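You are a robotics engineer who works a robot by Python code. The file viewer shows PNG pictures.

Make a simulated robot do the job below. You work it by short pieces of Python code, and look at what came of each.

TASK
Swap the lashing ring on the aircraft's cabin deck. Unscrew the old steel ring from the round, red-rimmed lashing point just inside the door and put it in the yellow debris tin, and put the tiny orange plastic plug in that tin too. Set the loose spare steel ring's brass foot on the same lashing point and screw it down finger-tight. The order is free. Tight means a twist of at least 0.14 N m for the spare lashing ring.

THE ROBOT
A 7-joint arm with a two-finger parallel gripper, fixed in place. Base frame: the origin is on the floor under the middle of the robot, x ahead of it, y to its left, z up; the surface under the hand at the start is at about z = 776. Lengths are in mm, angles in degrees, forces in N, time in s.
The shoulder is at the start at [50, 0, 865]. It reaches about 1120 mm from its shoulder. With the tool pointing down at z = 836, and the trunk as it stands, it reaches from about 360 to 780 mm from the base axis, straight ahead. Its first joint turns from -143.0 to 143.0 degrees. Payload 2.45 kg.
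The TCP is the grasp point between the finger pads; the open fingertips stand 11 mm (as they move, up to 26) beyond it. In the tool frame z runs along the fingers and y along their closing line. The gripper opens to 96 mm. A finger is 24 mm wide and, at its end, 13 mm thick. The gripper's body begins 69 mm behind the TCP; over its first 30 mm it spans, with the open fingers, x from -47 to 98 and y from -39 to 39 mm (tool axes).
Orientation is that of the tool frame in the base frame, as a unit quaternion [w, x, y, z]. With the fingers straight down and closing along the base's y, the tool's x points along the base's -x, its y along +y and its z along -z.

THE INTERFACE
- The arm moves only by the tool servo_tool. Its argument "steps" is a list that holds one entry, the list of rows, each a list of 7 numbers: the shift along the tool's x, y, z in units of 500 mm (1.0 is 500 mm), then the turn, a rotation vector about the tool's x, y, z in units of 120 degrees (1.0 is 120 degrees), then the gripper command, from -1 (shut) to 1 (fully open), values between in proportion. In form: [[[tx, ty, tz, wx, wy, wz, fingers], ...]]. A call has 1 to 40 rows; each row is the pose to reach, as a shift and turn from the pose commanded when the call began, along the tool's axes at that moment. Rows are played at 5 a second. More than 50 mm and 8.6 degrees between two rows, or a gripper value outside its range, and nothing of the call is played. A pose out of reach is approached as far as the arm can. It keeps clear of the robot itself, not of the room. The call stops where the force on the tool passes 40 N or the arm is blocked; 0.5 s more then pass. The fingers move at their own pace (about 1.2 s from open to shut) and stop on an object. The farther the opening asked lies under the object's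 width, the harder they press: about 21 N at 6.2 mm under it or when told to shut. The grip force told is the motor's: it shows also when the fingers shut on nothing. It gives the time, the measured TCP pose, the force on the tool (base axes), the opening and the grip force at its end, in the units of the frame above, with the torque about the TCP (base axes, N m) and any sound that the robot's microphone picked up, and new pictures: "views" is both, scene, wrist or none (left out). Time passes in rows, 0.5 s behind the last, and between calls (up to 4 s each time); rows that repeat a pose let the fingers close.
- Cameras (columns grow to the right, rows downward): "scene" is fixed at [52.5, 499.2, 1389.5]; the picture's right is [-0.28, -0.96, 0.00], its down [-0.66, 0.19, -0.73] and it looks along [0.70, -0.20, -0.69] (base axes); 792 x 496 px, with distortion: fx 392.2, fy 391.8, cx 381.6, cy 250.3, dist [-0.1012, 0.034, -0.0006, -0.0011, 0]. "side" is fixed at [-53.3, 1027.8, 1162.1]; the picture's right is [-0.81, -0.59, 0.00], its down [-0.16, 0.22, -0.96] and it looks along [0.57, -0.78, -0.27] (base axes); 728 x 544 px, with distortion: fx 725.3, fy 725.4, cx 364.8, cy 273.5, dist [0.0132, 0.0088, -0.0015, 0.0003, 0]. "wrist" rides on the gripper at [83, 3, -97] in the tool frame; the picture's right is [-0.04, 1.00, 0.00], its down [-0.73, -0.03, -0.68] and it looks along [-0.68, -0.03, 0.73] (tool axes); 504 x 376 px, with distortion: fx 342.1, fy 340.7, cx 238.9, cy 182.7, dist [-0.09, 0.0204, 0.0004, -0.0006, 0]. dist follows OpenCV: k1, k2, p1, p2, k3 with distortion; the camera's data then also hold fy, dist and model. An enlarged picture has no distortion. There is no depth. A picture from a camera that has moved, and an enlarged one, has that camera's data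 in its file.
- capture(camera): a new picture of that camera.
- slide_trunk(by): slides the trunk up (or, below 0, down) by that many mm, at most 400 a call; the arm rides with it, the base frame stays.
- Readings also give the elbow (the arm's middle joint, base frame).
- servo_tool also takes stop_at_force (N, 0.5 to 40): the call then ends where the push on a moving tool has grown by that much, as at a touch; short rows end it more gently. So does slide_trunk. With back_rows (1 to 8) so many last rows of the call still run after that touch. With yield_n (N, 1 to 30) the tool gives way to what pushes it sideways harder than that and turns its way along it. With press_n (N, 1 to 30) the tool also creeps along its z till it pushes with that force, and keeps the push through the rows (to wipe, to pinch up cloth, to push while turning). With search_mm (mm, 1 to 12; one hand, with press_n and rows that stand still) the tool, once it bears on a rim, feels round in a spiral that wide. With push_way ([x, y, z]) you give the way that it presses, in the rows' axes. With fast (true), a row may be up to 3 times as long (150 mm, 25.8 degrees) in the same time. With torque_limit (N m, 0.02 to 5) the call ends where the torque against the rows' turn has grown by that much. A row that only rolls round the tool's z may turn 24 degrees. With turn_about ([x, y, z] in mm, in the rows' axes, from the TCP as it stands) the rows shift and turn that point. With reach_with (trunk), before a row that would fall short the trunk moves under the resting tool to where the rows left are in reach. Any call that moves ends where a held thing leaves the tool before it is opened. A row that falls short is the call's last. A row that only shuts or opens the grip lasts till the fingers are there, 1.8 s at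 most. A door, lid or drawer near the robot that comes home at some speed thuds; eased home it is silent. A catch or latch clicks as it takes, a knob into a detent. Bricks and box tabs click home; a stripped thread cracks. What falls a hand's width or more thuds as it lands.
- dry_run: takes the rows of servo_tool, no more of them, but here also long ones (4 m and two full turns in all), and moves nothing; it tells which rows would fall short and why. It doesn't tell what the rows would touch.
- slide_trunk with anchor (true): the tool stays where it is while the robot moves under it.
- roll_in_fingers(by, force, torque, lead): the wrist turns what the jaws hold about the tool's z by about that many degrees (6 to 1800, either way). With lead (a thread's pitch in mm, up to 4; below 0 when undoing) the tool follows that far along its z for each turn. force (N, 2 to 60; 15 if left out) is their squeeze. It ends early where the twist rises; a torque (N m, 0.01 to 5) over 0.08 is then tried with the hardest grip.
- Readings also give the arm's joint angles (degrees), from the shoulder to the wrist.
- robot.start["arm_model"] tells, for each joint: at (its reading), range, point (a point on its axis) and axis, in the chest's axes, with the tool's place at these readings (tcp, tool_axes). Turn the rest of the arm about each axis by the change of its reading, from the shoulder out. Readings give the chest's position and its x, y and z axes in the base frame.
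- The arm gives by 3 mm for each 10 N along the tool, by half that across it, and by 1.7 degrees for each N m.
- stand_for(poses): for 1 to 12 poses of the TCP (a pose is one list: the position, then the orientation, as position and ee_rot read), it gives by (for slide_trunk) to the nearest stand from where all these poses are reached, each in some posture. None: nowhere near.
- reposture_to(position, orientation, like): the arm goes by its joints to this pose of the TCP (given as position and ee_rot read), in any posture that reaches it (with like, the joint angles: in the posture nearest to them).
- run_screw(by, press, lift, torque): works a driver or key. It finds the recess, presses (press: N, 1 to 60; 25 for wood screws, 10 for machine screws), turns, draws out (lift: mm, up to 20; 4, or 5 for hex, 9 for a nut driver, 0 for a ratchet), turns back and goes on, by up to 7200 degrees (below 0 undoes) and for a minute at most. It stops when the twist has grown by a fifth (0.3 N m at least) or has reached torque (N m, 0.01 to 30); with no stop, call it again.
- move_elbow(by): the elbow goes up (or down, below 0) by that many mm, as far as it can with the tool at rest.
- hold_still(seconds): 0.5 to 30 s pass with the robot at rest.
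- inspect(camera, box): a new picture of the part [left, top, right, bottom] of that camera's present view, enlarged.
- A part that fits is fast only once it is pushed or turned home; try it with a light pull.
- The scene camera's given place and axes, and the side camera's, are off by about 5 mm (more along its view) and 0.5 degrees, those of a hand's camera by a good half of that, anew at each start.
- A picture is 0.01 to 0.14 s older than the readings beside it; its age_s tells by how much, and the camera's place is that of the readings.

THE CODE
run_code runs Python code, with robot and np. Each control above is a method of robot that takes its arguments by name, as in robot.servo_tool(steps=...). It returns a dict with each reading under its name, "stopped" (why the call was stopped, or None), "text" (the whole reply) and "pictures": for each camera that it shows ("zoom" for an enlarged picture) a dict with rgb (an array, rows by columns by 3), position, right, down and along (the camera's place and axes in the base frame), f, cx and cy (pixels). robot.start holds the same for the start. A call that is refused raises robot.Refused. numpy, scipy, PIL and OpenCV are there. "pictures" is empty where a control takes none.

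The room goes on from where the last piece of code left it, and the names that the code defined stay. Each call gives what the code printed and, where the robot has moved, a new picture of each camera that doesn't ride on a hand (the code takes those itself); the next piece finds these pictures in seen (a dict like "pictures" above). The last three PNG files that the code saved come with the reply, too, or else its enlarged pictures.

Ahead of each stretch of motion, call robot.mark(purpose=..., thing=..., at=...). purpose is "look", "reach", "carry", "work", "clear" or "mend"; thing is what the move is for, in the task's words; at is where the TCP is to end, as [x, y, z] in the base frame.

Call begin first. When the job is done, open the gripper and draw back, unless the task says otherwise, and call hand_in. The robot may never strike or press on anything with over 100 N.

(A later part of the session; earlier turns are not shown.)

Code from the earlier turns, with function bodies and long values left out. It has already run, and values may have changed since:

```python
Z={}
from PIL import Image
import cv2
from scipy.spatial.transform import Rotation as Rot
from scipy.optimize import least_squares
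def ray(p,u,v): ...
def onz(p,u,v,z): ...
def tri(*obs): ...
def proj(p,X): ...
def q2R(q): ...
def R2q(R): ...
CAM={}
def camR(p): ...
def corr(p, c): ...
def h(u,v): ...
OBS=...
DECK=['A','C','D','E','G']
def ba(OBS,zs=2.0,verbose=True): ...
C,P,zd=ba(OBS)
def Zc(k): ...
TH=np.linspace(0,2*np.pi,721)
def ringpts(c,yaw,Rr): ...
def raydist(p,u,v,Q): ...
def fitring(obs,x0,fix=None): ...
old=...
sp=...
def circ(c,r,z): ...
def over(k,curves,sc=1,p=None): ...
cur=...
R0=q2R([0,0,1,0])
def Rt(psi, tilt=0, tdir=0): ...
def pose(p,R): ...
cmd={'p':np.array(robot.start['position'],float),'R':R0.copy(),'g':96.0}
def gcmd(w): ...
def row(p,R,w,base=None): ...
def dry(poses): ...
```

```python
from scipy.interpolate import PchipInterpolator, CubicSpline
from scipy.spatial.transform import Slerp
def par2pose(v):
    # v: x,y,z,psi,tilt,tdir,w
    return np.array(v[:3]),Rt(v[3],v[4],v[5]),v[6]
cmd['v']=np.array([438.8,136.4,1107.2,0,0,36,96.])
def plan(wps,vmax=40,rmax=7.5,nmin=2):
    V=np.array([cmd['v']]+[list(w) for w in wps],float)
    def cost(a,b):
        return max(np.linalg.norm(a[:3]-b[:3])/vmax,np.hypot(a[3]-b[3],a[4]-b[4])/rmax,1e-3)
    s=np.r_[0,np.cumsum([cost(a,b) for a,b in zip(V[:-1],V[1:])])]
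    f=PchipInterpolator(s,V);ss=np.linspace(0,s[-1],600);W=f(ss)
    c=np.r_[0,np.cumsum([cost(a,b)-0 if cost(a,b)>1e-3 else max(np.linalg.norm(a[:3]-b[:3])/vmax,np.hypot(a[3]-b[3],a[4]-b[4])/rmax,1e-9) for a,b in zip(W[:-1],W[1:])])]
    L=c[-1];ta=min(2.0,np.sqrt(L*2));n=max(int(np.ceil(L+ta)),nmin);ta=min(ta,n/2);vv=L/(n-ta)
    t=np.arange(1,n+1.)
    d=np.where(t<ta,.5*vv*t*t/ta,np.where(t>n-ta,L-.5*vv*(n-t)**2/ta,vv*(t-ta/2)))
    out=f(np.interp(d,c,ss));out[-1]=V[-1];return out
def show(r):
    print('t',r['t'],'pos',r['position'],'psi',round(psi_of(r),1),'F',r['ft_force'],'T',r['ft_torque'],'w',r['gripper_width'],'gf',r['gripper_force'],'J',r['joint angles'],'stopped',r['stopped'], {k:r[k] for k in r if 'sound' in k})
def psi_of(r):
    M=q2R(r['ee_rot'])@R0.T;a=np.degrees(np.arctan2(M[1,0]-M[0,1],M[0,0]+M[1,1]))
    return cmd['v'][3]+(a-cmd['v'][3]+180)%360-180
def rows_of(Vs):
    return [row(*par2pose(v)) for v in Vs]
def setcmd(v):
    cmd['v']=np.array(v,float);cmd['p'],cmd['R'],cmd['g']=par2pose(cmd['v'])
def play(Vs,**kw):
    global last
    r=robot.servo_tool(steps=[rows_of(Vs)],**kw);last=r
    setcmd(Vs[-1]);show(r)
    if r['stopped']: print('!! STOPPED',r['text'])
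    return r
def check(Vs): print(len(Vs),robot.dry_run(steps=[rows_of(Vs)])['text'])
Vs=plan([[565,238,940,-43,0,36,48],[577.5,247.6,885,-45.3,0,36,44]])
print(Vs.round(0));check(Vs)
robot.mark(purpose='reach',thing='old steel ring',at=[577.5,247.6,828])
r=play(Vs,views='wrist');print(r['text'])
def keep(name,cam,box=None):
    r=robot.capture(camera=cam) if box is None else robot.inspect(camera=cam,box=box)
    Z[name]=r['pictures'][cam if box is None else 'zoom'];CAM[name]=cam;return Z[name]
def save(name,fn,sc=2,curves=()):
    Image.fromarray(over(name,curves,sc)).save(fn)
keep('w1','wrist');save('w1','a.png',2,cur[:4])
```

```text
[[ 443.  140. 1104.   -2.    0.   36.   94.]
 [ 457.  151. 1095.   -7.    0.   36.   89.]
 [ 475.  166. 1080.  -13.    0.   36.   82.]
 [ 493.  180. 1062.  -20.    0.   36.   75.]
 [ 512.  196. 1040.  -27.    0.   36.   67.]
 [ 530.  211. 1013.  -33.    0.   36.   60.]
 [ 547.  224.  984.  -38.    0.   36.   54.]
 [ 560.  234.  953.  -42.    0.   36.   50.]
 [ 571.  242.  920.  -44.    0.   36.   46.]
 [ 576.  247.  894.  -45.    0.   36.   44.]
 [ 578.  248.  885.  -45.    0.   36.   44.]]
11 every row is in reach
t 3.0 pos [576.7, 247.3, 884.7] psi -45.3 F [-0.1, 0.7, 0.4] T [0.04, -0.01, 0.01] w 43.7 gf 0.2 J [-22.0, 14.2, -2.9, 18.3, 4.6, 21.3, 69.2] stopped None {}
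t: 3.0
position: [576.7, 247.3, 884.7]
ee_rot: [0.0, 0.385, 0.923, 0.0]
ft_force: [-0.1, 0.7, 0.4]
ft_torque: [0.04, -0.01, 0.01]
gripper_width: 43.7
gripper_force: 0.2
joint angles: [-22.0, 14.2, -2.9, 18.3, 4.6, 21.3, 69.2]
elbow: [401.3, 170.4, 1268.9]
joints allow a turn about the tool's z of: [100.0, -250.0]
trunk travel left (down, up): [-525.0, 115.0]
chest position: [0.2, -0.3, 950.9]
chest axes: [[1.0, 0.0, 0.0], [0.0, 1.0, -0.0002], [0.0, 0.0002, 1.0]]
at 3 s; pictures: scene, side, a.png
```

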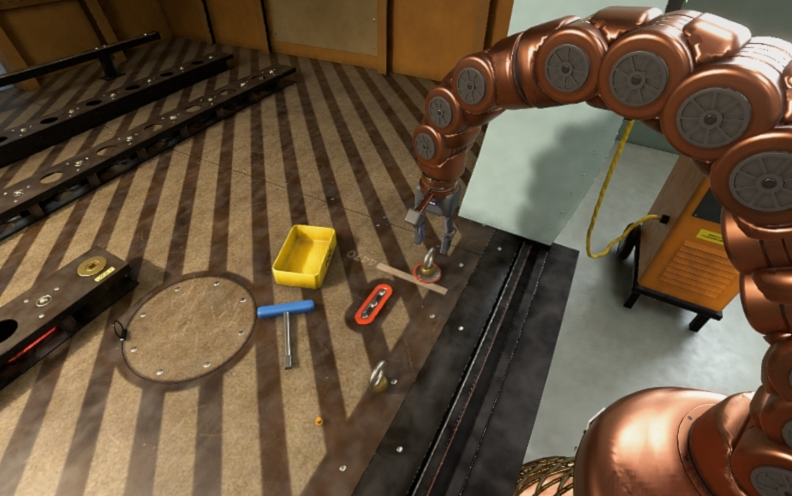

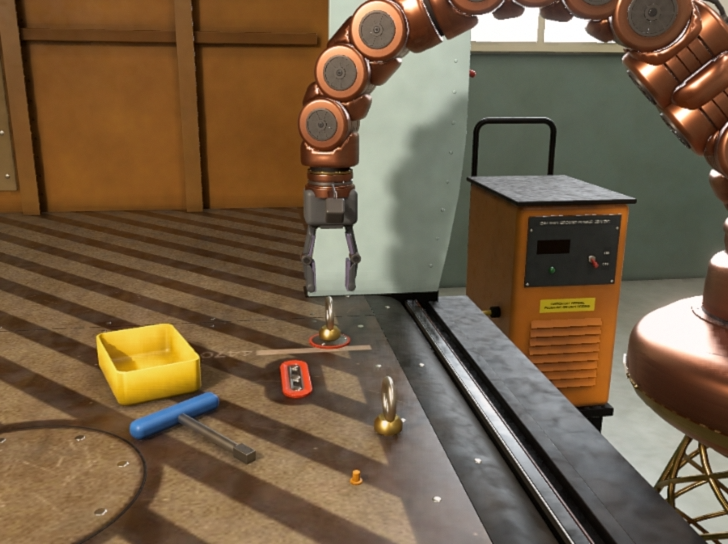

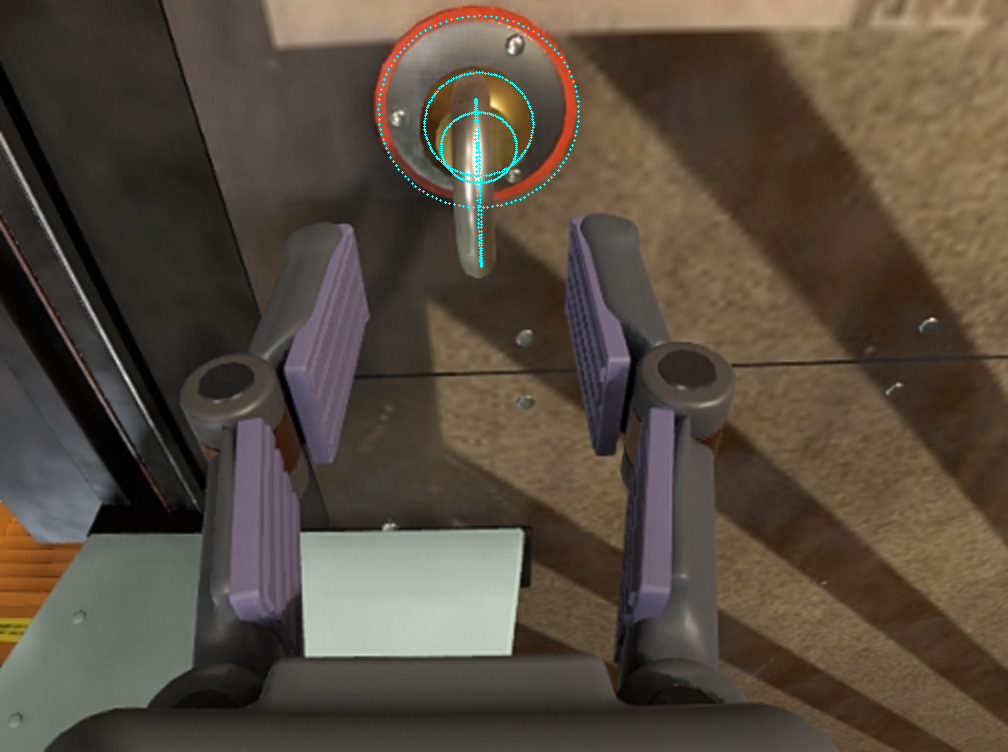

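```python
keep('w1z','wrist',[150,0,330,215]);keep('sd1','side',[285,235,375,355]);keep('w1y','wrist',[180,0,300,110])
save('w1z','a.png',2);save('sd1','b.png',1);save('w1y','c.png',2)
```

```text
at 3 s; pictures: a.png, b.png, c.png
```

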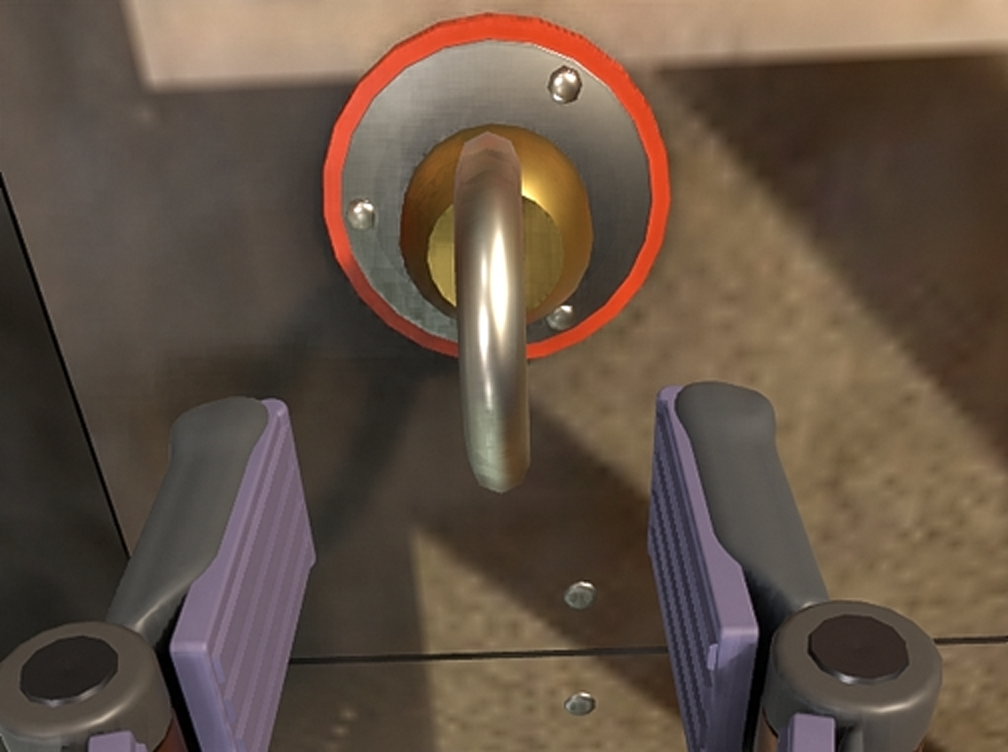

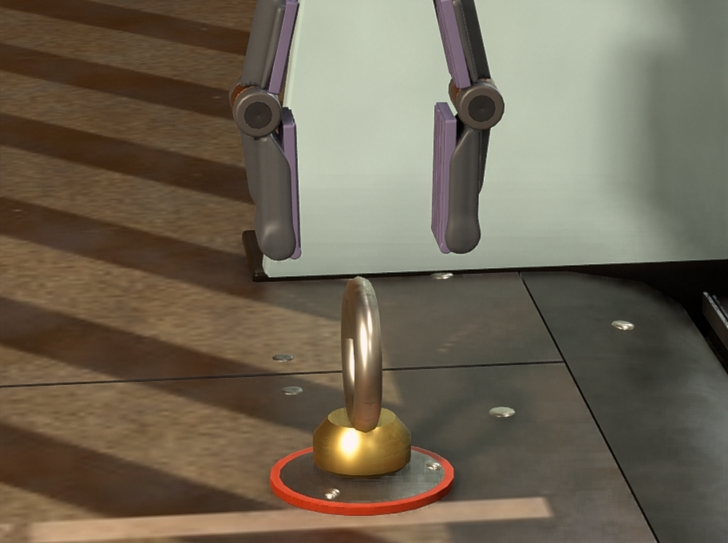

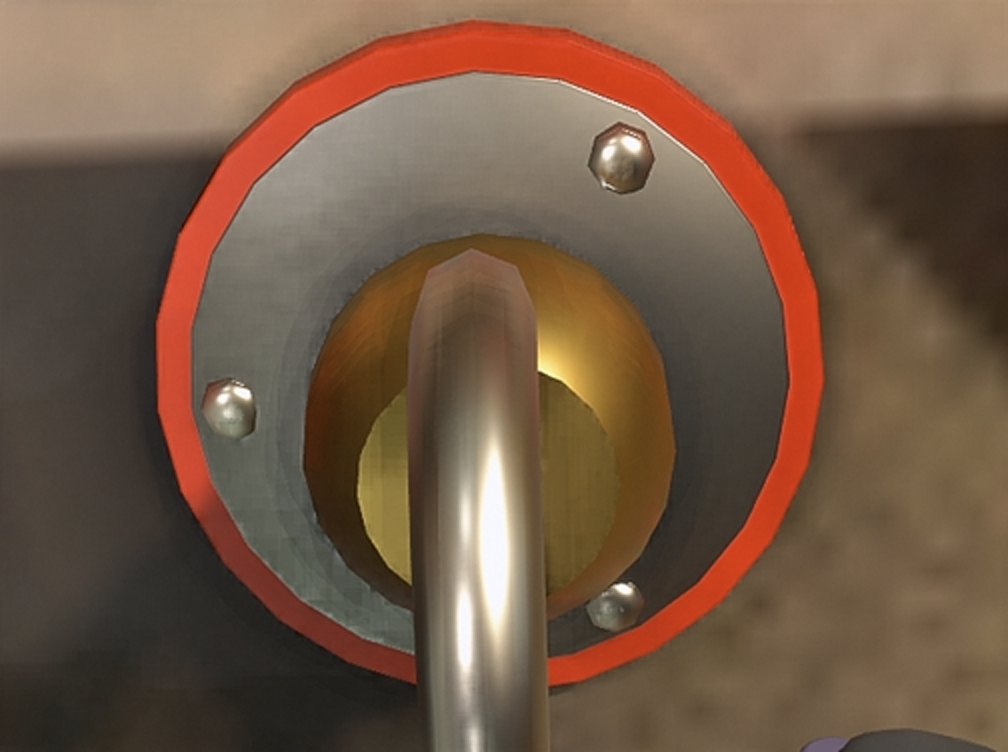

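```python
OBS['s1']+=[('w1y',*h(621,158))];OBS['s2']+=[('w1y',*h(230,408))]
OBS['C']+=[('w1z',*h(579,595))];OBS['D']+=[('w1z',*h(579,704))]
OBS['s3']=[('w1y',*h(615,605))]
del OBS['s3']
r1=last
TOOL=[] # (image, u, v, tcp pos, R, sx, sy, width, tipname, sigma)
def addtool(k,u,v,r,sx,sy,tip,sig=2.0): TOOL.append((k,u,v,np.array(r['position']),q2R(r['ee_rot']),sx,sy,r['gripper_width'],tip,sig))
addtool('w1z',*h(285,402),r1,1,-1,1);addtool('w1z',*h(315,560),r1,-1,-1,1);addtool('w1z',*h(659,388),r1,1,1,1);addtool('w1z',*h(648,548),r1,-1,1,1)
addtool('sd1',301,258,r1,1,1,1);addtool('sd1',439,254,r1,1,-1,1);addtool('sd1',432,231,r1,-1,-1,1)
addtool('sd_h0',320,481,robot.start,-1,-1,0,3);addtool('sd_h0',383,486,robot.start,1,-1,0,3)
addtool('sc_h0',363,397,robot.start,-1,-1,0,4);addtool('sc_h0',403,425,robot.start,1,-1,0,4)
def ba(OBS,zs=2.0,verbose=True):
    names=list(OBS);X0=[tri(*[(Zc(k),u,v) for k,u,v in OBS[n]])[0] for n in names]
    cams=['scene','side','wrist']
    def res(x):
        C={c:x[6*i:6*i+6] for i,c in enumerate(cams)};zd=x[18];hx,t0,t1,dy=x[19:23];X=x[23:].reshape(-1,3);r=[]
        PC={k:corr(Z[k],C[CAM[k]]) for k in {o[0] for n in names for o in OBS[n]}|{t[0] for t in TOOL}}
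        for n,P in zip(names,X):
            for k,u,v in OBS[n]:
                r+=list((proj(PC[k],P)[0]-[u,v])/(1.2 if CAM[k]!='wrist' else 1.5))
            if n in DECK: r.append((P[2]-zd-0.5)/0.3)
        for k,u,v,p,R,sx,sy,w,tip,sig in TOOL:
            r+=list((proj(PC[k],p+R@[sx*hx,sy*(w/2+dy),[t0,t1][tip]])[0]-[u,v])/sig)
        for c in cams:
            s=0.55 if c=='wrist' else 1
            r+=list(C[c][:3]/(np.array([3,3,5])*s));r+=list(C[c][3:]/(0.35*s))
        r+=[(zd-776)/zs,(hx-11.3)/1,(t0-11)/.7,dy/.7]
        return np.array(r)
    s=least_squares(res,np.r_[np.zeros(18),776,11.5,11,24,0,np.ravel(X0)])
    C={c:s.x[6*i:6*i+6] for i,c in enumerate(cams)};P=dict(zip(names,s.x[23:].reshape(-1,3)))
    if verbose:
        print('cost',s.cost,'n',len(s.fun),'deck',s.x[18].round(1),'hx,t0,t1,dy',s.x[19:23].round(1))
        for c in cams: print(c,C[c].round(2))
        cov=np.linalg.inv(s.jac.T@s.jac);sd=np.sqrt(np.diag(cov))[23:].reshape(-1,3)
        for n,e in zip(names,sd): print(n,P[n].round(1),e.round(1))
    return C,P,s.x[18]
C,P,zd=ba(OBS)
OLDOBS={'sc_old':[(414,94),(433,112),(430,160),(415,205),(340,235),(347,190),(370,140),(395,104)],
'sd_old':[(325,103),(301,160),(301,220),(307,280),(357,220),(352,140),(355,280)],
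'w_old':[(177,290),(190,325),(215,332),(270,315),(320,270),(347,210),(335,178),(300,166),(250,187),(200,235)],
'w1z':[h(*a) for a in [(487,133),(455,200),(522,200),(457,300),(526,300),(463,420),(529,420),(499,492)]]}
old=fitring(OLDOBS,old)
def fitcirc(obs,x0,r=None):
    def res(x): return [raydist(Zc(k),u,v,circ(x,x[3],x[2])) for k in obs for u,v in obs[k]]
    return least_squares(res,x0).x
def circ2d(k,pts,z):
    Q=np.array([onz(Zc(k),u,v,z)[:2] for u,v in pts]);s=least_squares(lambda x:np.hypot(*(Q-x[:2]).T)-x[2],np.r_[Q.mean(0),10]);return s.x.round(2),s.fun.round(1)
inner=[h(*a) for a in [(475,71),(560,80),(702,163),(752,226),(782,298),(789,378),(776,456),(745,527),(192,337),(192,417),(213,255),(254,183),(315,126),(392,88)]]
zp=(P['s1'][2]+P['s2'][2])/2-0.7
print(zp,circ2d('w1y',inner,zp))
```

```text
cost 12.90969820361425 n 139 deck 778.7 hx,t0,t1,dy [12.  11.2 25.9  0.2]
scene [-1.94  2.56 -5.56  0.16 -0.41 -0.2 ]
side [-2.16 -2.52  0.02  0.09  0.05 -0.47]
wrist [ 0.82 -1.22  1.7  -0.06  0.22 -0.03]
A [579.8 170.1 779.2] [0.6 0.7 1.2]
B [603.7  61.6 777.8] [1.1 1.2 1.4]
C [651.5 197.1 779.2] [0.7 0.7 1.2]
D [677.  172.  779.2] [0.8 0.7 1.2]
E [467.5 282.3 779.2] [0.7 0.8 1.2]
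F [425.4 239.7 777.3] [0.9 1.  1.3]
seam [595.1 113.8 779. ] [1.  1.  1.4]
t1 [521.5 226.5 778.8] [0.8 0.8 1.3]
t2 [509.1 238.2 779.4] [0.8 0.8 1.3]
obl [525.8 383.4 782.9] [0.8 0.8 1.4]
s1 [570.8 273.5 783.6] [0.4 0.5 1.2]
s2 [560.1 234.8 783.3] [0.4 0.5 1.2]
G [354.5 394.4 779.3] [0.9 0.9 1.2]
plugtop [320.1 528.8 790.1] [1.2 1.1 1.4]
[576.6 250.6 822.5 -45.2  20.7   4.3] [-0.1 -0.1  0.1  0.2 -0.2  0.1 -0.7 -0.7  0.2  0.1  0.2 -0.  -0.1  0.3
 -0.4 -0.   0.6  0.1 -0.1 -0.1  0.2 -0.1  0.1 -0.5 -0.4  0.4  0.1  0.2
  0.1  0.3  0.2  0.2 -0.1]
782.7472223642917 (array([576.62, 251.1 ,  26.71]), array([ 0.1,  0. , -0.2, -0. ,  0.1, -0. , -0.1,  0.1, -0.1,  0.1, -0.1,
        0.1,  0.1, -0. ]))
at 3 s; pictures: none, as the robot has not moved
```

```python
AX=np.array([577.1,251.0])
robot.mark(purpose='reach',thing='old steel ring',at=[AX[0],AX[1],830])
Vs=plan([[AX[0],AX[1],860,-45.2,0,36,36],[AX[0],AX[1],830,-45.2,0,36,24]],vmax=22)
v=Vs[-1].copy();v[6]=0
Vs=np.vstack([Vs,v,v,v]);print(Vs.round(1))
r=play(Vs)
keep('sd2','side',[295,265,365,355]);keep('w2','wrist');save('sd2','a.png',1);save('w2','b.png',2)
```

```text
[[577.4 248.5 880.5 -45.3   0.   36.   42.7]
 [577.1 250.6 866.8 -45.2   0.   36.   38.4]
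 [577.1 251.  848.4 -45.2   0.   36.   31.7]
 [577.1 251.  834.6 -45.2   0.   36.   26. ]
 [577.1 251.  830.  -45.2   0.   36.   24. ]
 [577.1 251.  830.  -45.2   0.   36.    0. ]
 [577.1 251.  830.  -45.2   0.   36.    0. ]
 [577.1 251.  830.  -45.2   0.   36.    0. ]]
t 5.2 pos [574.9, 251.0, 827.9] psi -45.2 F [-0.7, -0.7, 0.3] T [-0.03, 0.0, 0.01] w 9.1 gf 21.0 J [-22.3, 15.7, -3.0, 19.2, 5.1, 18.8, 69.0] stopped None {}
at 5 s; pictures: scene, side, a.png, b.png
```

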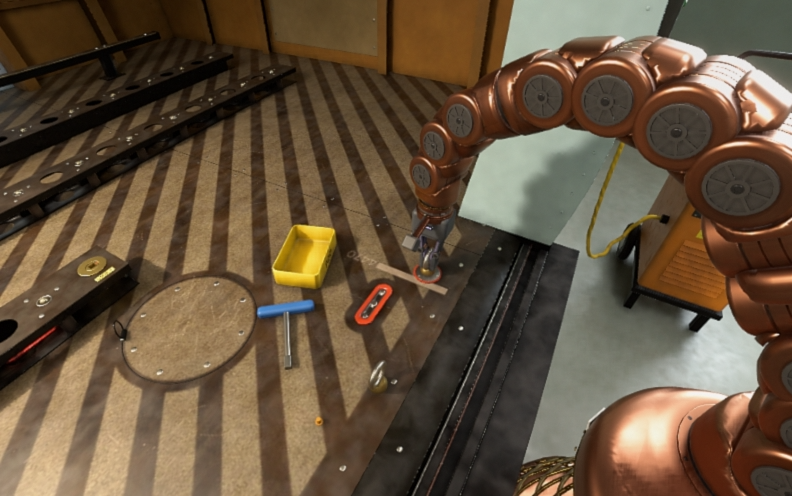

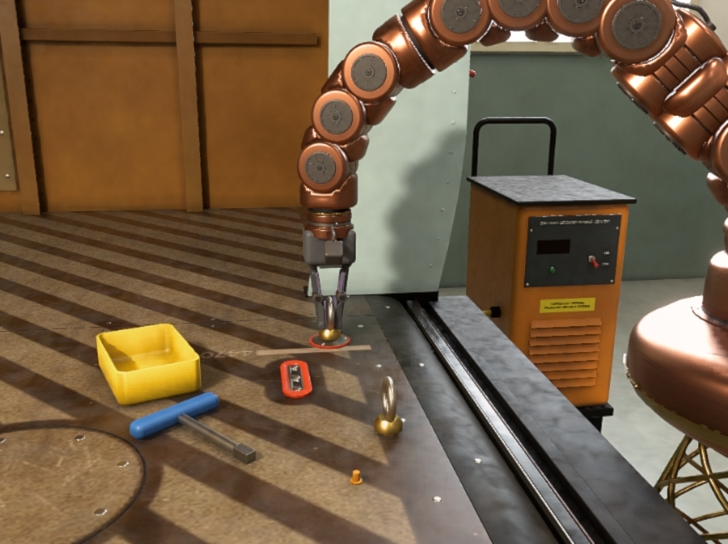

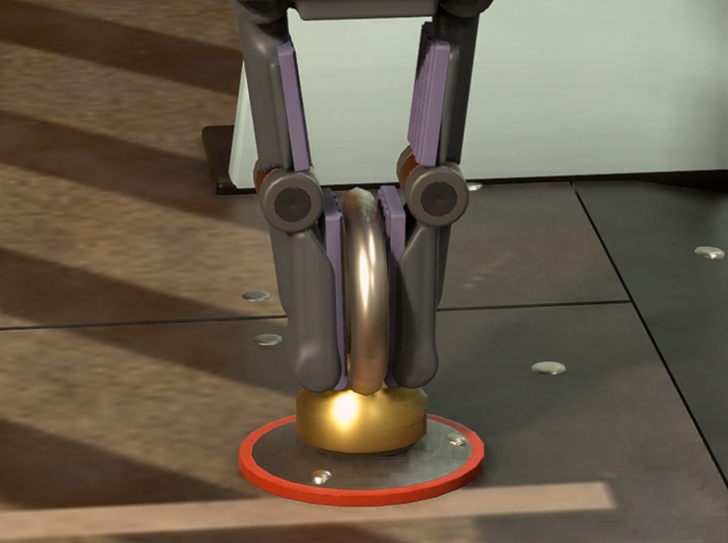

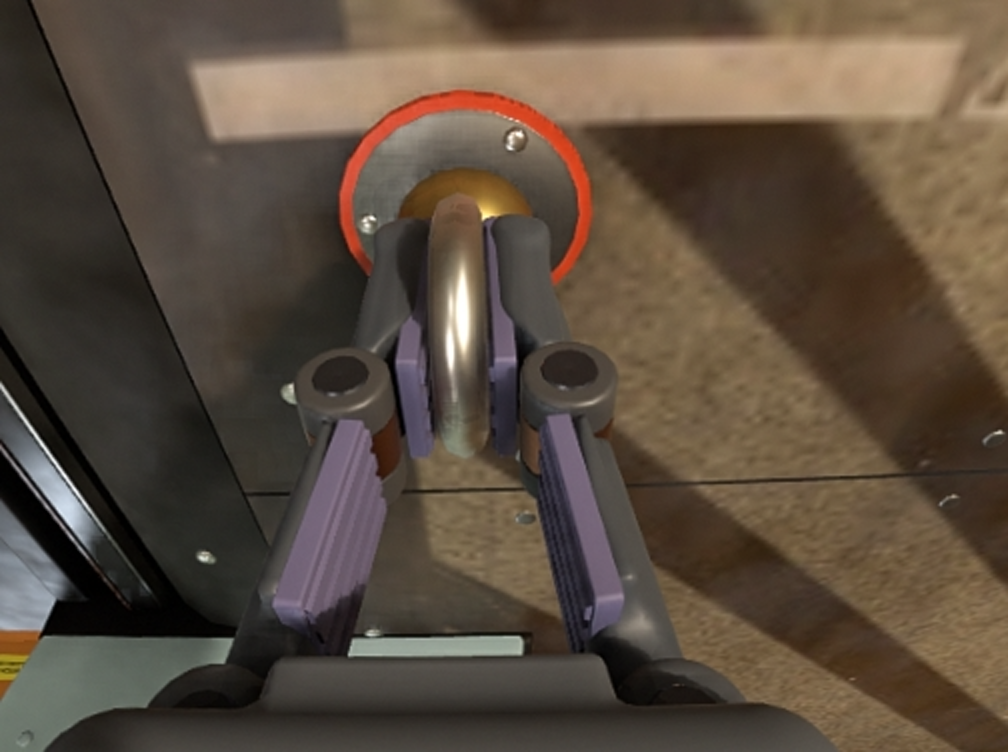

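```python
r2=last;print(r2['text'])
keep('w2z','wrist',[160,35,310,150]);save('w2z','a.png',2)
rr=robot.capture(camera='wrist');print(rr['text']);print(Z['w2']['position'],Z['w2z']['position'])
R=q2R(r2['ee_rot']);print(R.T@(Z['w2']['position']-np.array(r2['position'])), q2R(r1['ee_rot']).T@(Z['w1']['position']-np.array(r1['position'])))
```

```text
t: 5.2
position: [574.9, 251.0, 827.9]
ee_rot: [-0.002, 0.384, 0.923, 0.0]
ft_force: [-0.7, -0.7, 0.3]
mean force: [0.56, 0.2, 0.14]
ft_torque: [-0.03, 0.0, 0.01]
gripper_width: 9.1
gripper_force: 21.0
joint angles: [-22.3, 15.7, -3.0, 19.2, 5.1, 18.8, 69.0]
elbow: [420.0, 179.4, 1233.1]
joints allow a turn about the tool's z of: [100.0, -250.0]
trunk travel left (down, up): [-525.0, 115.0]
chest position: [0.2, -0.3, 951.0]
chest axes: [[1.0, 0.0, 0.0], [0.0, 1.0, -0.0002], [0.0, 0.0002, 1.0]]
taken
[520.3 312.7 927. ] [520.3 312.7 927. ]
[ 82.61727255   4.61285736 -98.80267113] [ 83.95811325   4.7460741  -96.6       ]
at 5 s; pictures: a.png
```

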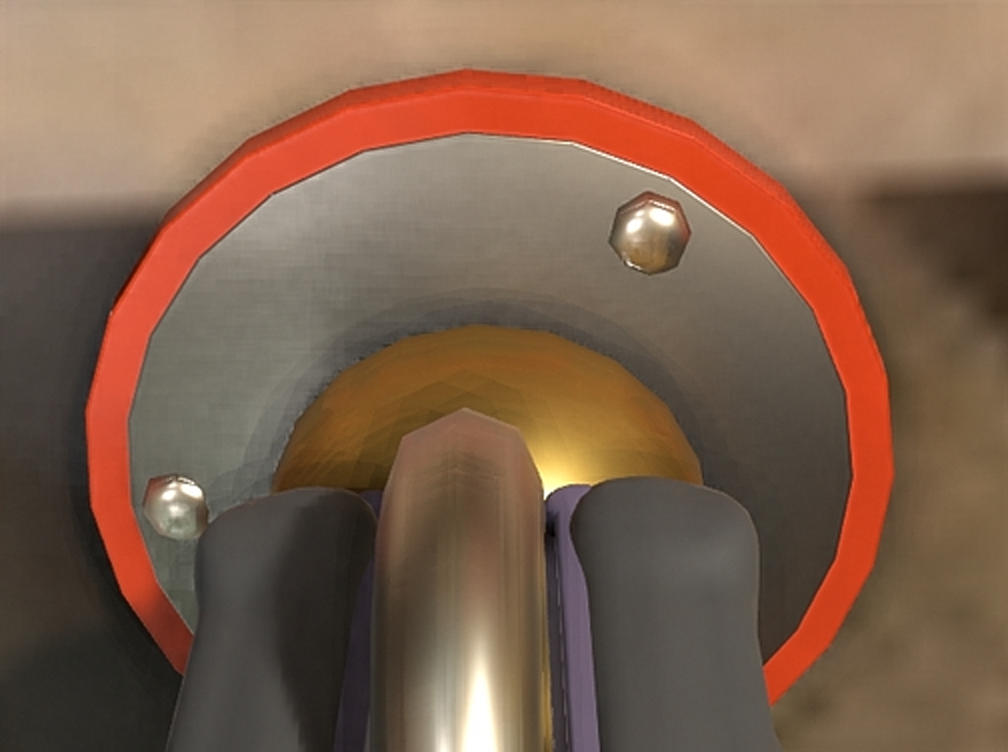

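```python
def turn_rows(dpsi,dz=0,step=22,dxy=(0,0),w=None,ease=True):
    v0=cmd['v'].copy();L=abs(dpsi)/step;ta=1.0 if ease else 0;n=max(int(np.ceil(L+ta)),1)
    t=np.arange(1,n+1.)
    if ease and n>2:
        ta=min(1.5,n/2) if L/(n-min(1.5,n/2))*step<=23.8 else 1.0
        vv=1/(n-ta);f=np.where(t<ta,.5*vv*t*t/ta,np.where(t>n-ta,1-.5*vv*(n-t)**2/ta,vv*(t-ta/2)))
    else: f=t/n
    Vs=np.tile(v0,(n,1));Vs[:,3]+=f*dpsi;Vs[:,2]+=f*dz;Vs[:,0]+=f*dxy[0];Vs[:,1]+=f*dxy[1]
    if w is not None: Vs[:,6]=w
    return Vs
def rows_of(Vs):
    out=[]
    for v in Vs:
        rw=row(*par2pose(v))
        if v[4]==0 and cmd['v'][4]==0: rw[3:6]=[0.,0.,float(-(v[3]-cmd['v'][3])/120)]
        out.append(rw)
    return out
robot.mark(purpose='work',thing='old steel ring',at=[AX[0],AX[1],830.5])
Vs=turn_rows(90,0.5,step=15);print(Vs[:,3].round(1))
r=play(Vs,torque_limit=1.0);print(r['text'])
keep('w3','wrist');save('w3','a.png',2);keep('sd3','side',[295,265,365,355]);save('sd3','b.png',1)
```

```text
[-39.7 -24.7  -8.4   8.   24.3  39.3  44.8]
t 7.1 pos [574.8, 250.7, 828.3] psi 44.7 F [0.3, 2.2, -2.1] T [0.04, -0.04, -0.02] w 9.1 gf 21.6 J [-31.0, 15.6, 5.1, 19.1, -8.4, 18.8, -16.5] stopped None {}
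t: 7.1
position: [574.8, 250.7, 828.3]
ee_rot: [-0.001, -0.38, 0.925, 0.0]
ft_force: [0.3, 2.2, -2.1]
ft_torque: [0.04, -0.04, -0.02]
gripper_width: 9.1
gripper_force: 21.6
joint angles: [-31.0, 15.6, 5.1, 19.1, -8.4, 18.8, -16.5]
elbow: [421.3, 168.7, 1237.8]
joints allow a turn about the tool's z of: [190.0, -160.0]
trunk travel left (down, up): [-525.0, 115.0]
chest position: [0.3, -0.2, 950.9]
chest axes: [[1.0, -0.0001, -0.0001], [0.0001, 1.0, -0.0004], [0.0001, 0.0004, 1.0]]
at 7 s; pictures: scene, side, a.png, b.png
```

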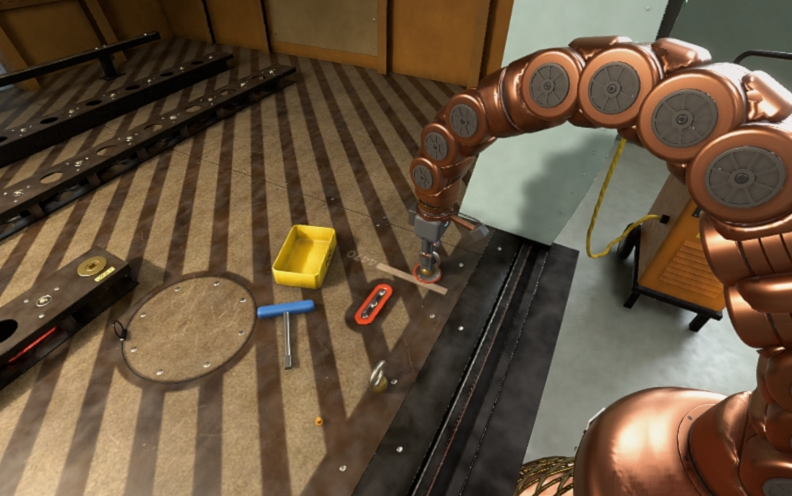

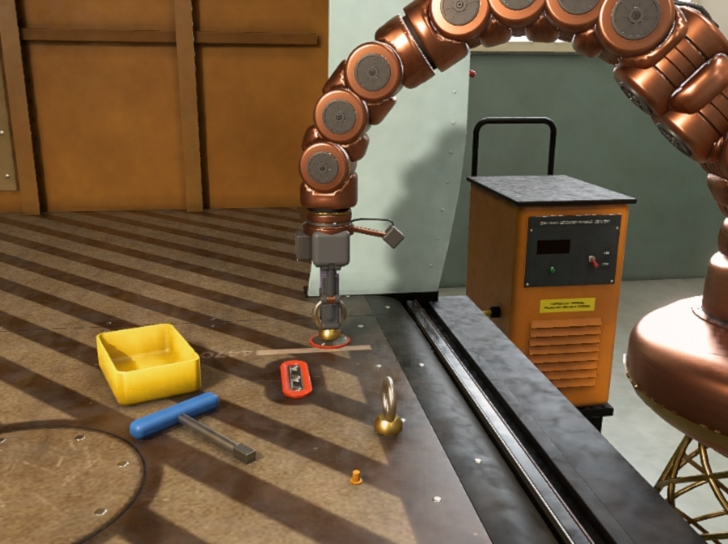

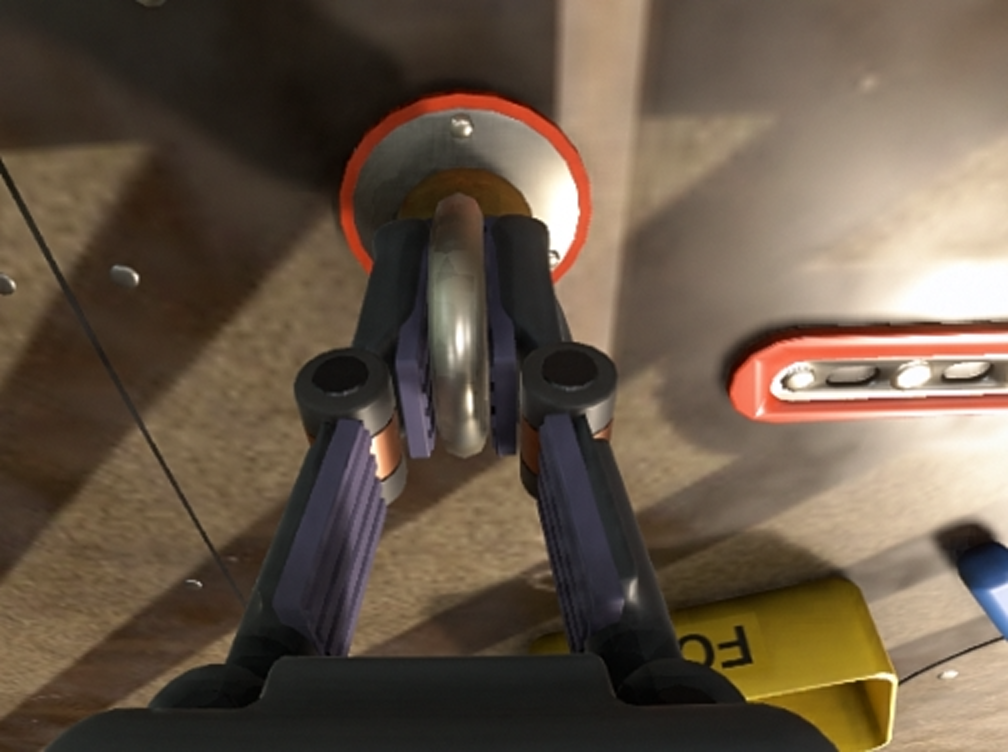

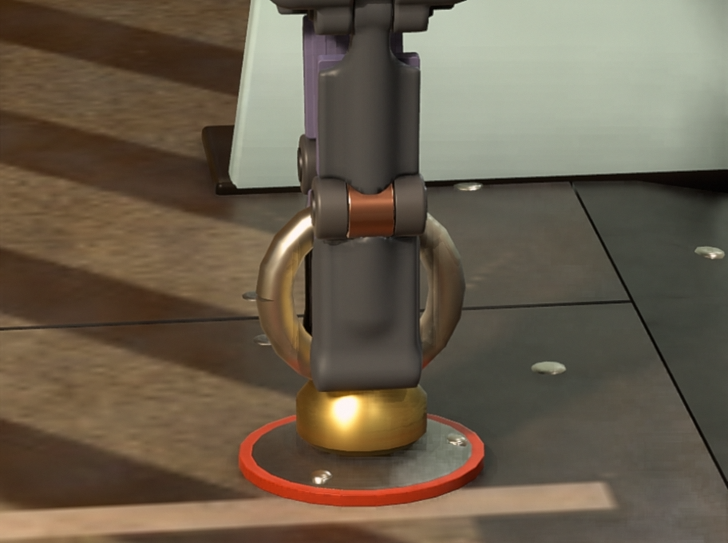

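```python
Vs=turn_rows(140,0.8);print(Vs[:,3].round(1))
r=play(Vs,torque_limit=1.0);print(r['text'])
keep('w4','wrist');save('w4','a.png',2);keep('sd4','side',[295,265,365,355]);save('sd4','b.png',1)
```

```text
[ 52.   71.7  93.3 114.8 136.3 157.9 177.6 184.8]
t 9.1 pos [576.8, 250.7, 829.9] psi 184.8 F [0.4, 2.7, -3.9] T [0.09, 0.0, -0.04] w 9.1 gf 21.0 J [-42.5, 15.3, 15.5, 18.1, -24.3, 19.9, -152.8] stopped None {}
t: 9.1
position: [576.8, 250.7, 829.9]
ee_rot: [-0.001, 0.999, 0.042, 0.0]
ft_force: [0.4, 2.7, -3.9]
ft_torque: [0.09, 0.0, -0.04]
gripper_width: 9.1
gripper_force: 21.0
joint angles: [-42.5, 15.3, 15.5, 18.1, -24.3, 19.9, -152.8]
elbow: [423.5, 153.2, 1227.3]
joints allow a turn about the tool's z of: [330.0, -20.0]
trunk travel left (down, up): [-525.0, 115.0]
chest position: [0.3, -0.1, 950.9]
chest axes: [[1.0, 0.0001, -0.0001], [-0.0001, 1.0, -0.0004], [0.0001, 0.0004, 1.0]]
at 9 s; pictures: scene, side, a.png, b.png
```

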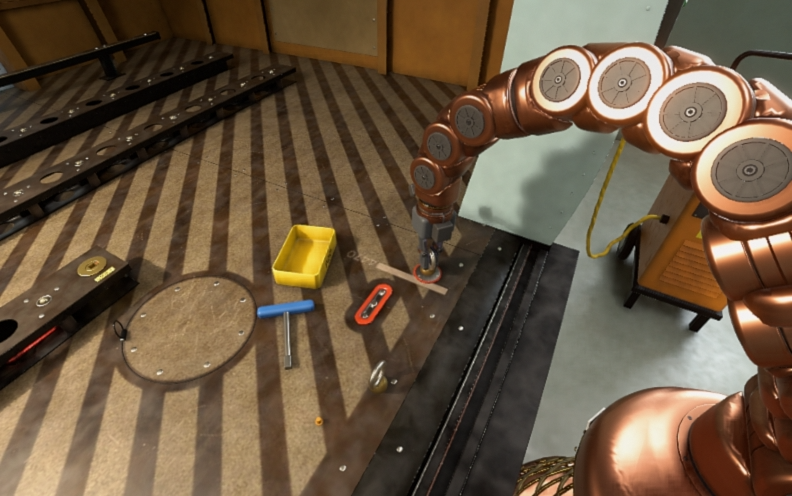

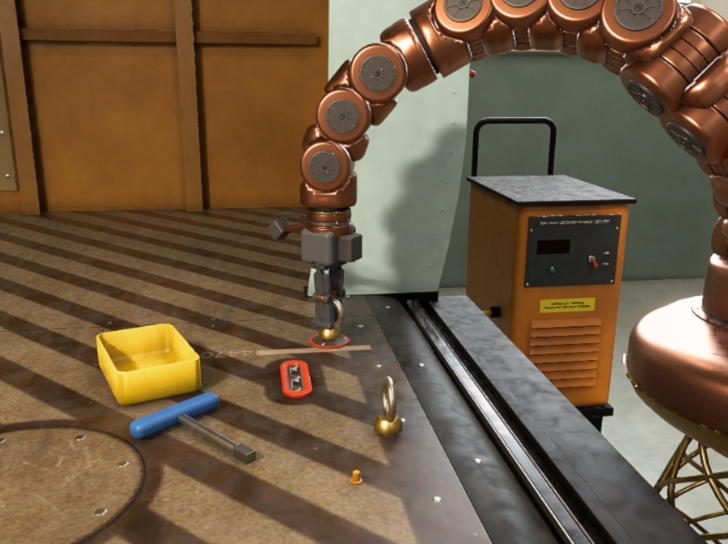

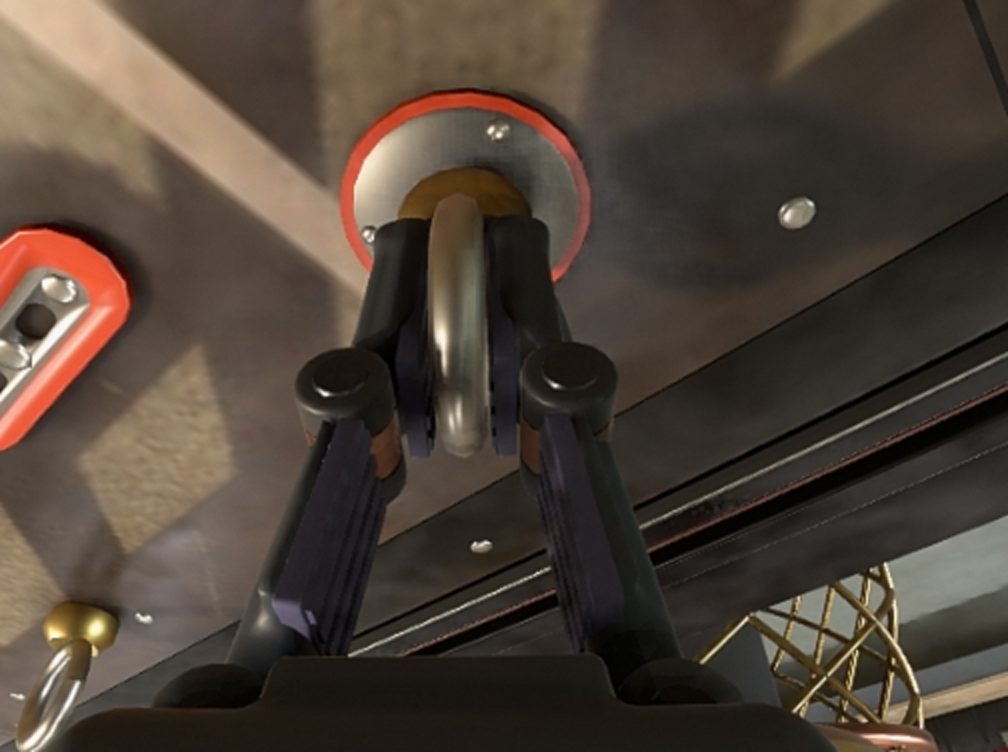

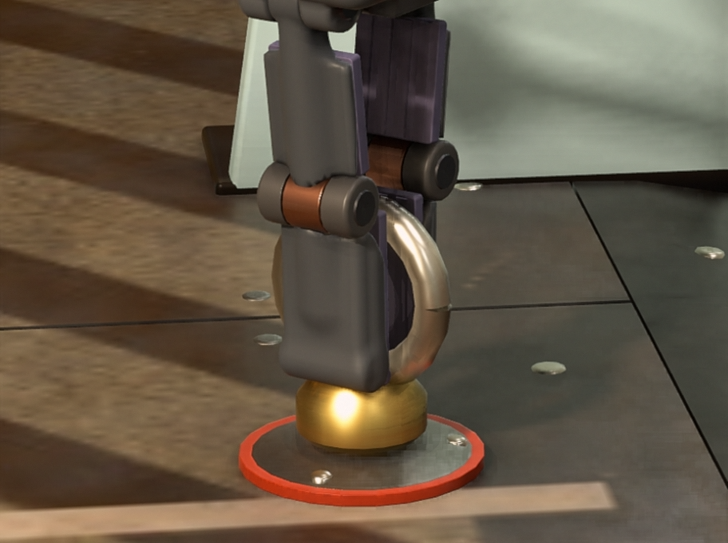

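```python
def regrip(dpsi,z):
    v=cmd['v'].copy();v[6]=63
    sv=cmd['v'].copy()
    T=turn_rows(dpsi,z-v[2],w=63)
    rem=np.abs(T[:,3]-T[-1,3]);T[rem<1,6]=36
    e=T[-1].copy();e[6]=0
    return play(np.vstack([v,T,e]))
tot=230.
def zring(tot): return 830.2+1.5*tot/360
def unscrew_stroke():
    global tot
    r=regrip(-180,zring(tot))
    if r['stopped'] or not 7<r['gripper_width']<11: print('odd grip');return False
    r=play(turn_rows(180,0.75+1.0),torque_limit=0.8);tot+=180
    return (not r['stopped']) and r['ft_force'][2]<-3
for i in range(2):
    ok=unscrew_stroke();keep('sd5_%d'%i,'side',[295,265,365,355]);save('sd5_%d'%i,'ab'[i]+'.png',1)
    print('total',tot,ok)
    if not ok: break
```

```text
t 13.4 pos [578.0, 251.1, 831.6] psi 5.0 F [0.2, 1.3, 0.7] T [0.02, 0.01, -0.03] w 9.1 gf 21.4 J [-24.0, 15.6, -1.4, 19.1, 2.2, 18.8, 19.9] stopped None {}
t 15.8 pos [576.2, 251.9, 831.9] psi 184.8 F [-5.1, 3.6, -2.0] T [0.07, 0.11, -0.03] w 9.1 gf 20.9 J [-41.0, 15.3, 14.3, 18.2, -22.2, 19.9, -153.5] stopped None {}
total 410.0 False
at 16 s; pictures: scene, side, a.png
```

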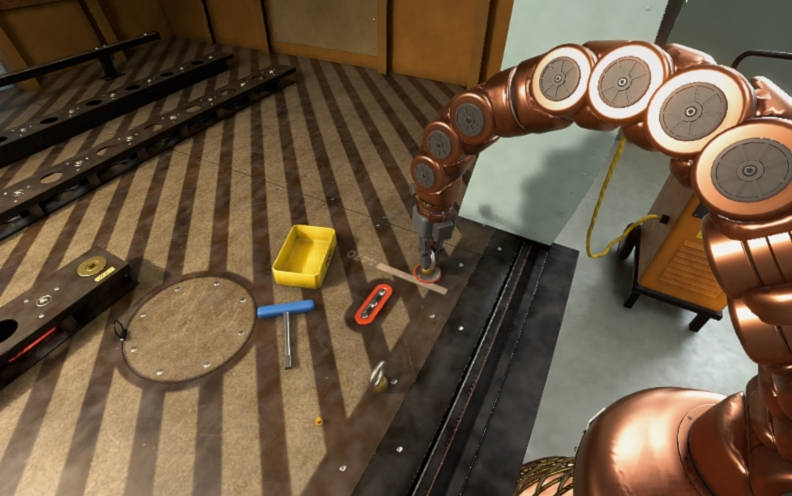

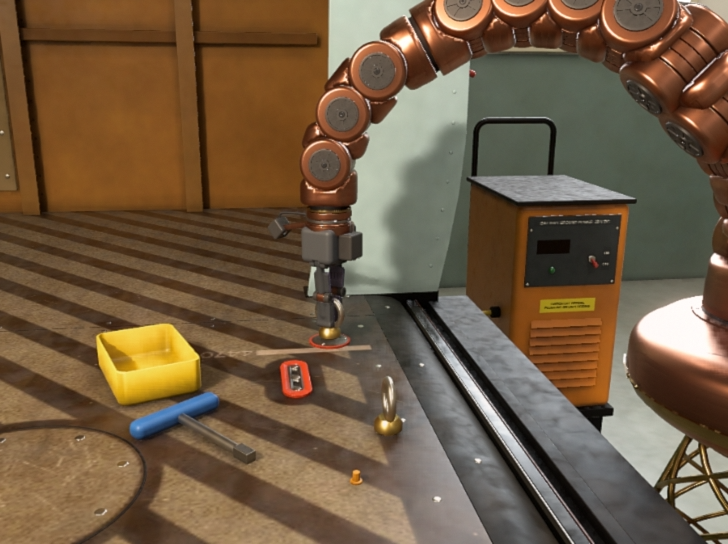

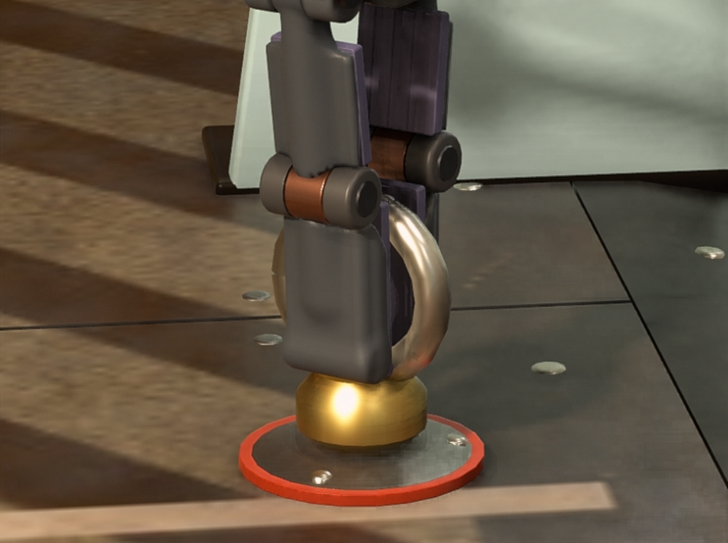

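```python
v=cmd['v'].copy();v[:3]+=[-0.5,0.35,1.5]
r=play(np.array([v,v,v]));print(r.get('mean force'))
keep('sd6','side',[295,265,365,355]);save('sd6','a.png',1)
def footrow(k):
    im=Z[k]['rgb'].astype(float)[400:480,350:372].mean(1);y=im[:,0]-im[:,2]
    g=np.diff(y);i=np.argmin(g[20:62])+20;wt=-np.minimum(g[i-3:i+4],0);return 400+(wt@np.arange(i-3,i+4))/wt.sum()
print([(k,round(footrow(k),1)) for k in ['sd2','sd3','sd4','sd5_0','sd6']])
```

```text
t 16.4 pos [576.2, 251.9, 831.9] psi 184.9 F [-5.8, 1.7, -4.8] T [0.03, 0.06, -0.03] w 9.1 gf 21.0 J [-41.0, 15.3, 14.3, 18.2, -22.2, 20.0, -153.5] stopped None {}
[-5.42, 1.21, -4.17]
[('sd2', np.float64(451.8)), ('sd3', np.float64(450.0)), ('sd4', np.float64(447.8)), ('sd5_0', np.float64(445.0)), ('sd6', np.float64(445.1))]
at 16 s; pictures: scene, side, a.png
```

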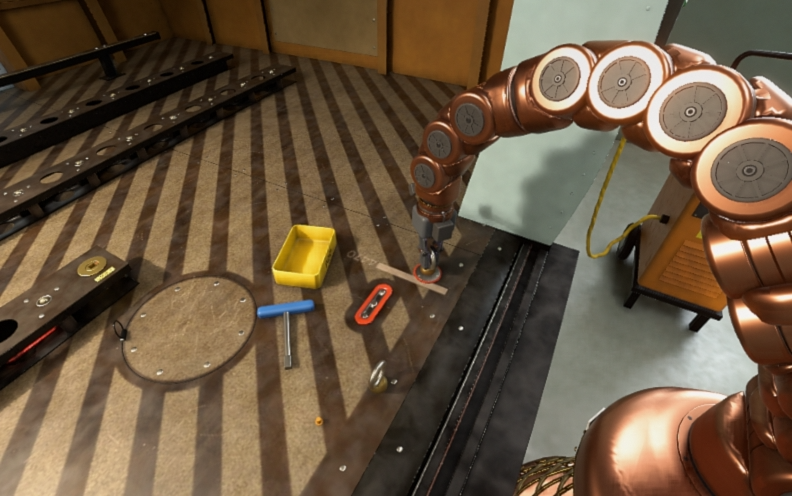

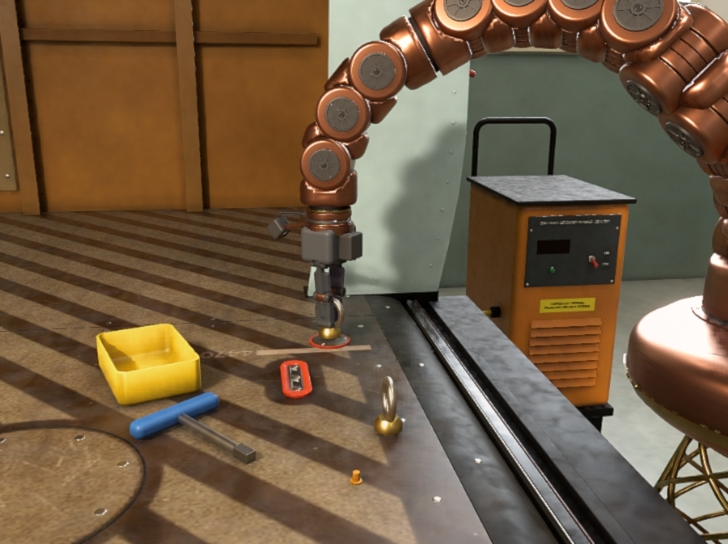

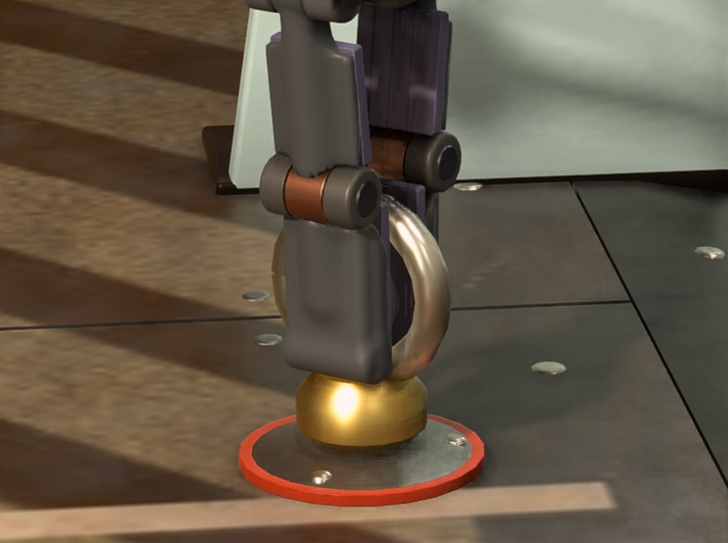

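```python
def footrow(k,guess):
    g0=int(round(guess));im=Z[k]['rgb'].astype(float)[g0-25:g0+15,350:372].mean(1);y=im[:,0]-im[:,2]
    g=np.diff(y);i=np.argmin(g[5:-5])+5;wt=-np.minimum(g[i-3:i+4],0);return g0-25+(wt@np.arange(i-3,i+4))/wt.sum()
def zring(tot): return 829.6+1.5*tot/360
def unscrew_stroke():
    global tot
    r=regrip(-180,zring(tot))
    if r['stopped'] or not 7<r['gripper_width']<11: print('odd grip');return False
    T=turn_rows(180,0.75);T[-3:,2]+=[0.7,1.5,2.2]
    r=play(T,torque_limit=0.8);tot+=180
    keep('sdu','side',[295,265,365,355]);exp=451.8-6.8*tot/410;fr=footrow('sdu',exp)
    print('total',tot,'foot row',round(fr,1),'expected',round(exp,1))
    return (not r['stopped']) and r['ft_force'][2]<-2.5 and abs(fr-exp)<2
for i in range(4):
    if not unscrew_stroke(): break
save('sdu','a.png',1)
```

```text
t 21.6 pos [576.6, 252.4, 830.7] psi 4.6 F [0.2, 0.2, -0.2] T [0.04, -0.04, -0.04] w 9.1 gf 20.8 J [-22.0, 15.6, -3.3, 19.2, 5.5, 18.8, 19.2] stopped None {}
t 24.0 pos [575.8, 250.2, 832.1] psi 185.0 F [-3.9, 3.0, -8.0] T [0.12, 0.02, -0.04] w 9.1 gf 20.8 J [-39.7, 15.3, 13.0, 18.3, -20.6, 19.8, -153.8] stopped None {}
total 590.0 foot row 442.3 expected 442.0
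t 28.5 pos [576.1, 250.3, 832.4] psi 4.7 F [-0.6, 0.9, -0.2] T [-0.03, -0.03, 0.01] w 9.1 gf 20.7 J [-21.0, 15.6, -4.2, 19.0, 6.7, 19.1, 18.8] stopped None {}
t 30.9 pos [575.8, 251.9, 832.2] psi 184.8 F [-1.2, -1.8, -6.1] T [0.03, 0.0, -0.01] w 9.1 gf 20.5 J [-38.9, 15.3, 12.1, 18.5, -19.7, 19.7, -153.5] stopped None {}
total 770.0 foot row 439.5 expected 439.0
t 35.4 pos [575.9, 251.9, 832.4] psi 4.7 F [-0.7, 0.8, -0.6] T [0.0, -0.03, -0.02] w 9.1 gf 20.8 J [-20.2, 15.6, -4.9, 18.9, 8.0, 19.2, 18.5] stopped None {}
t 37.8 pos [575.9, 251.2, 833.3] psi 184.8 F [0.7, 1.5, -6.4] T [0.05, 0.01, -0.05] w 9.1 gf 20.8 J [-38.2, 15.3, 11.7, 18.5, -18.8, 19.6, -153.9] stopped None {}
total 950.0 foot row 440.4 expected 436.0
at 38 s; pictures: scene, side, a.png
```

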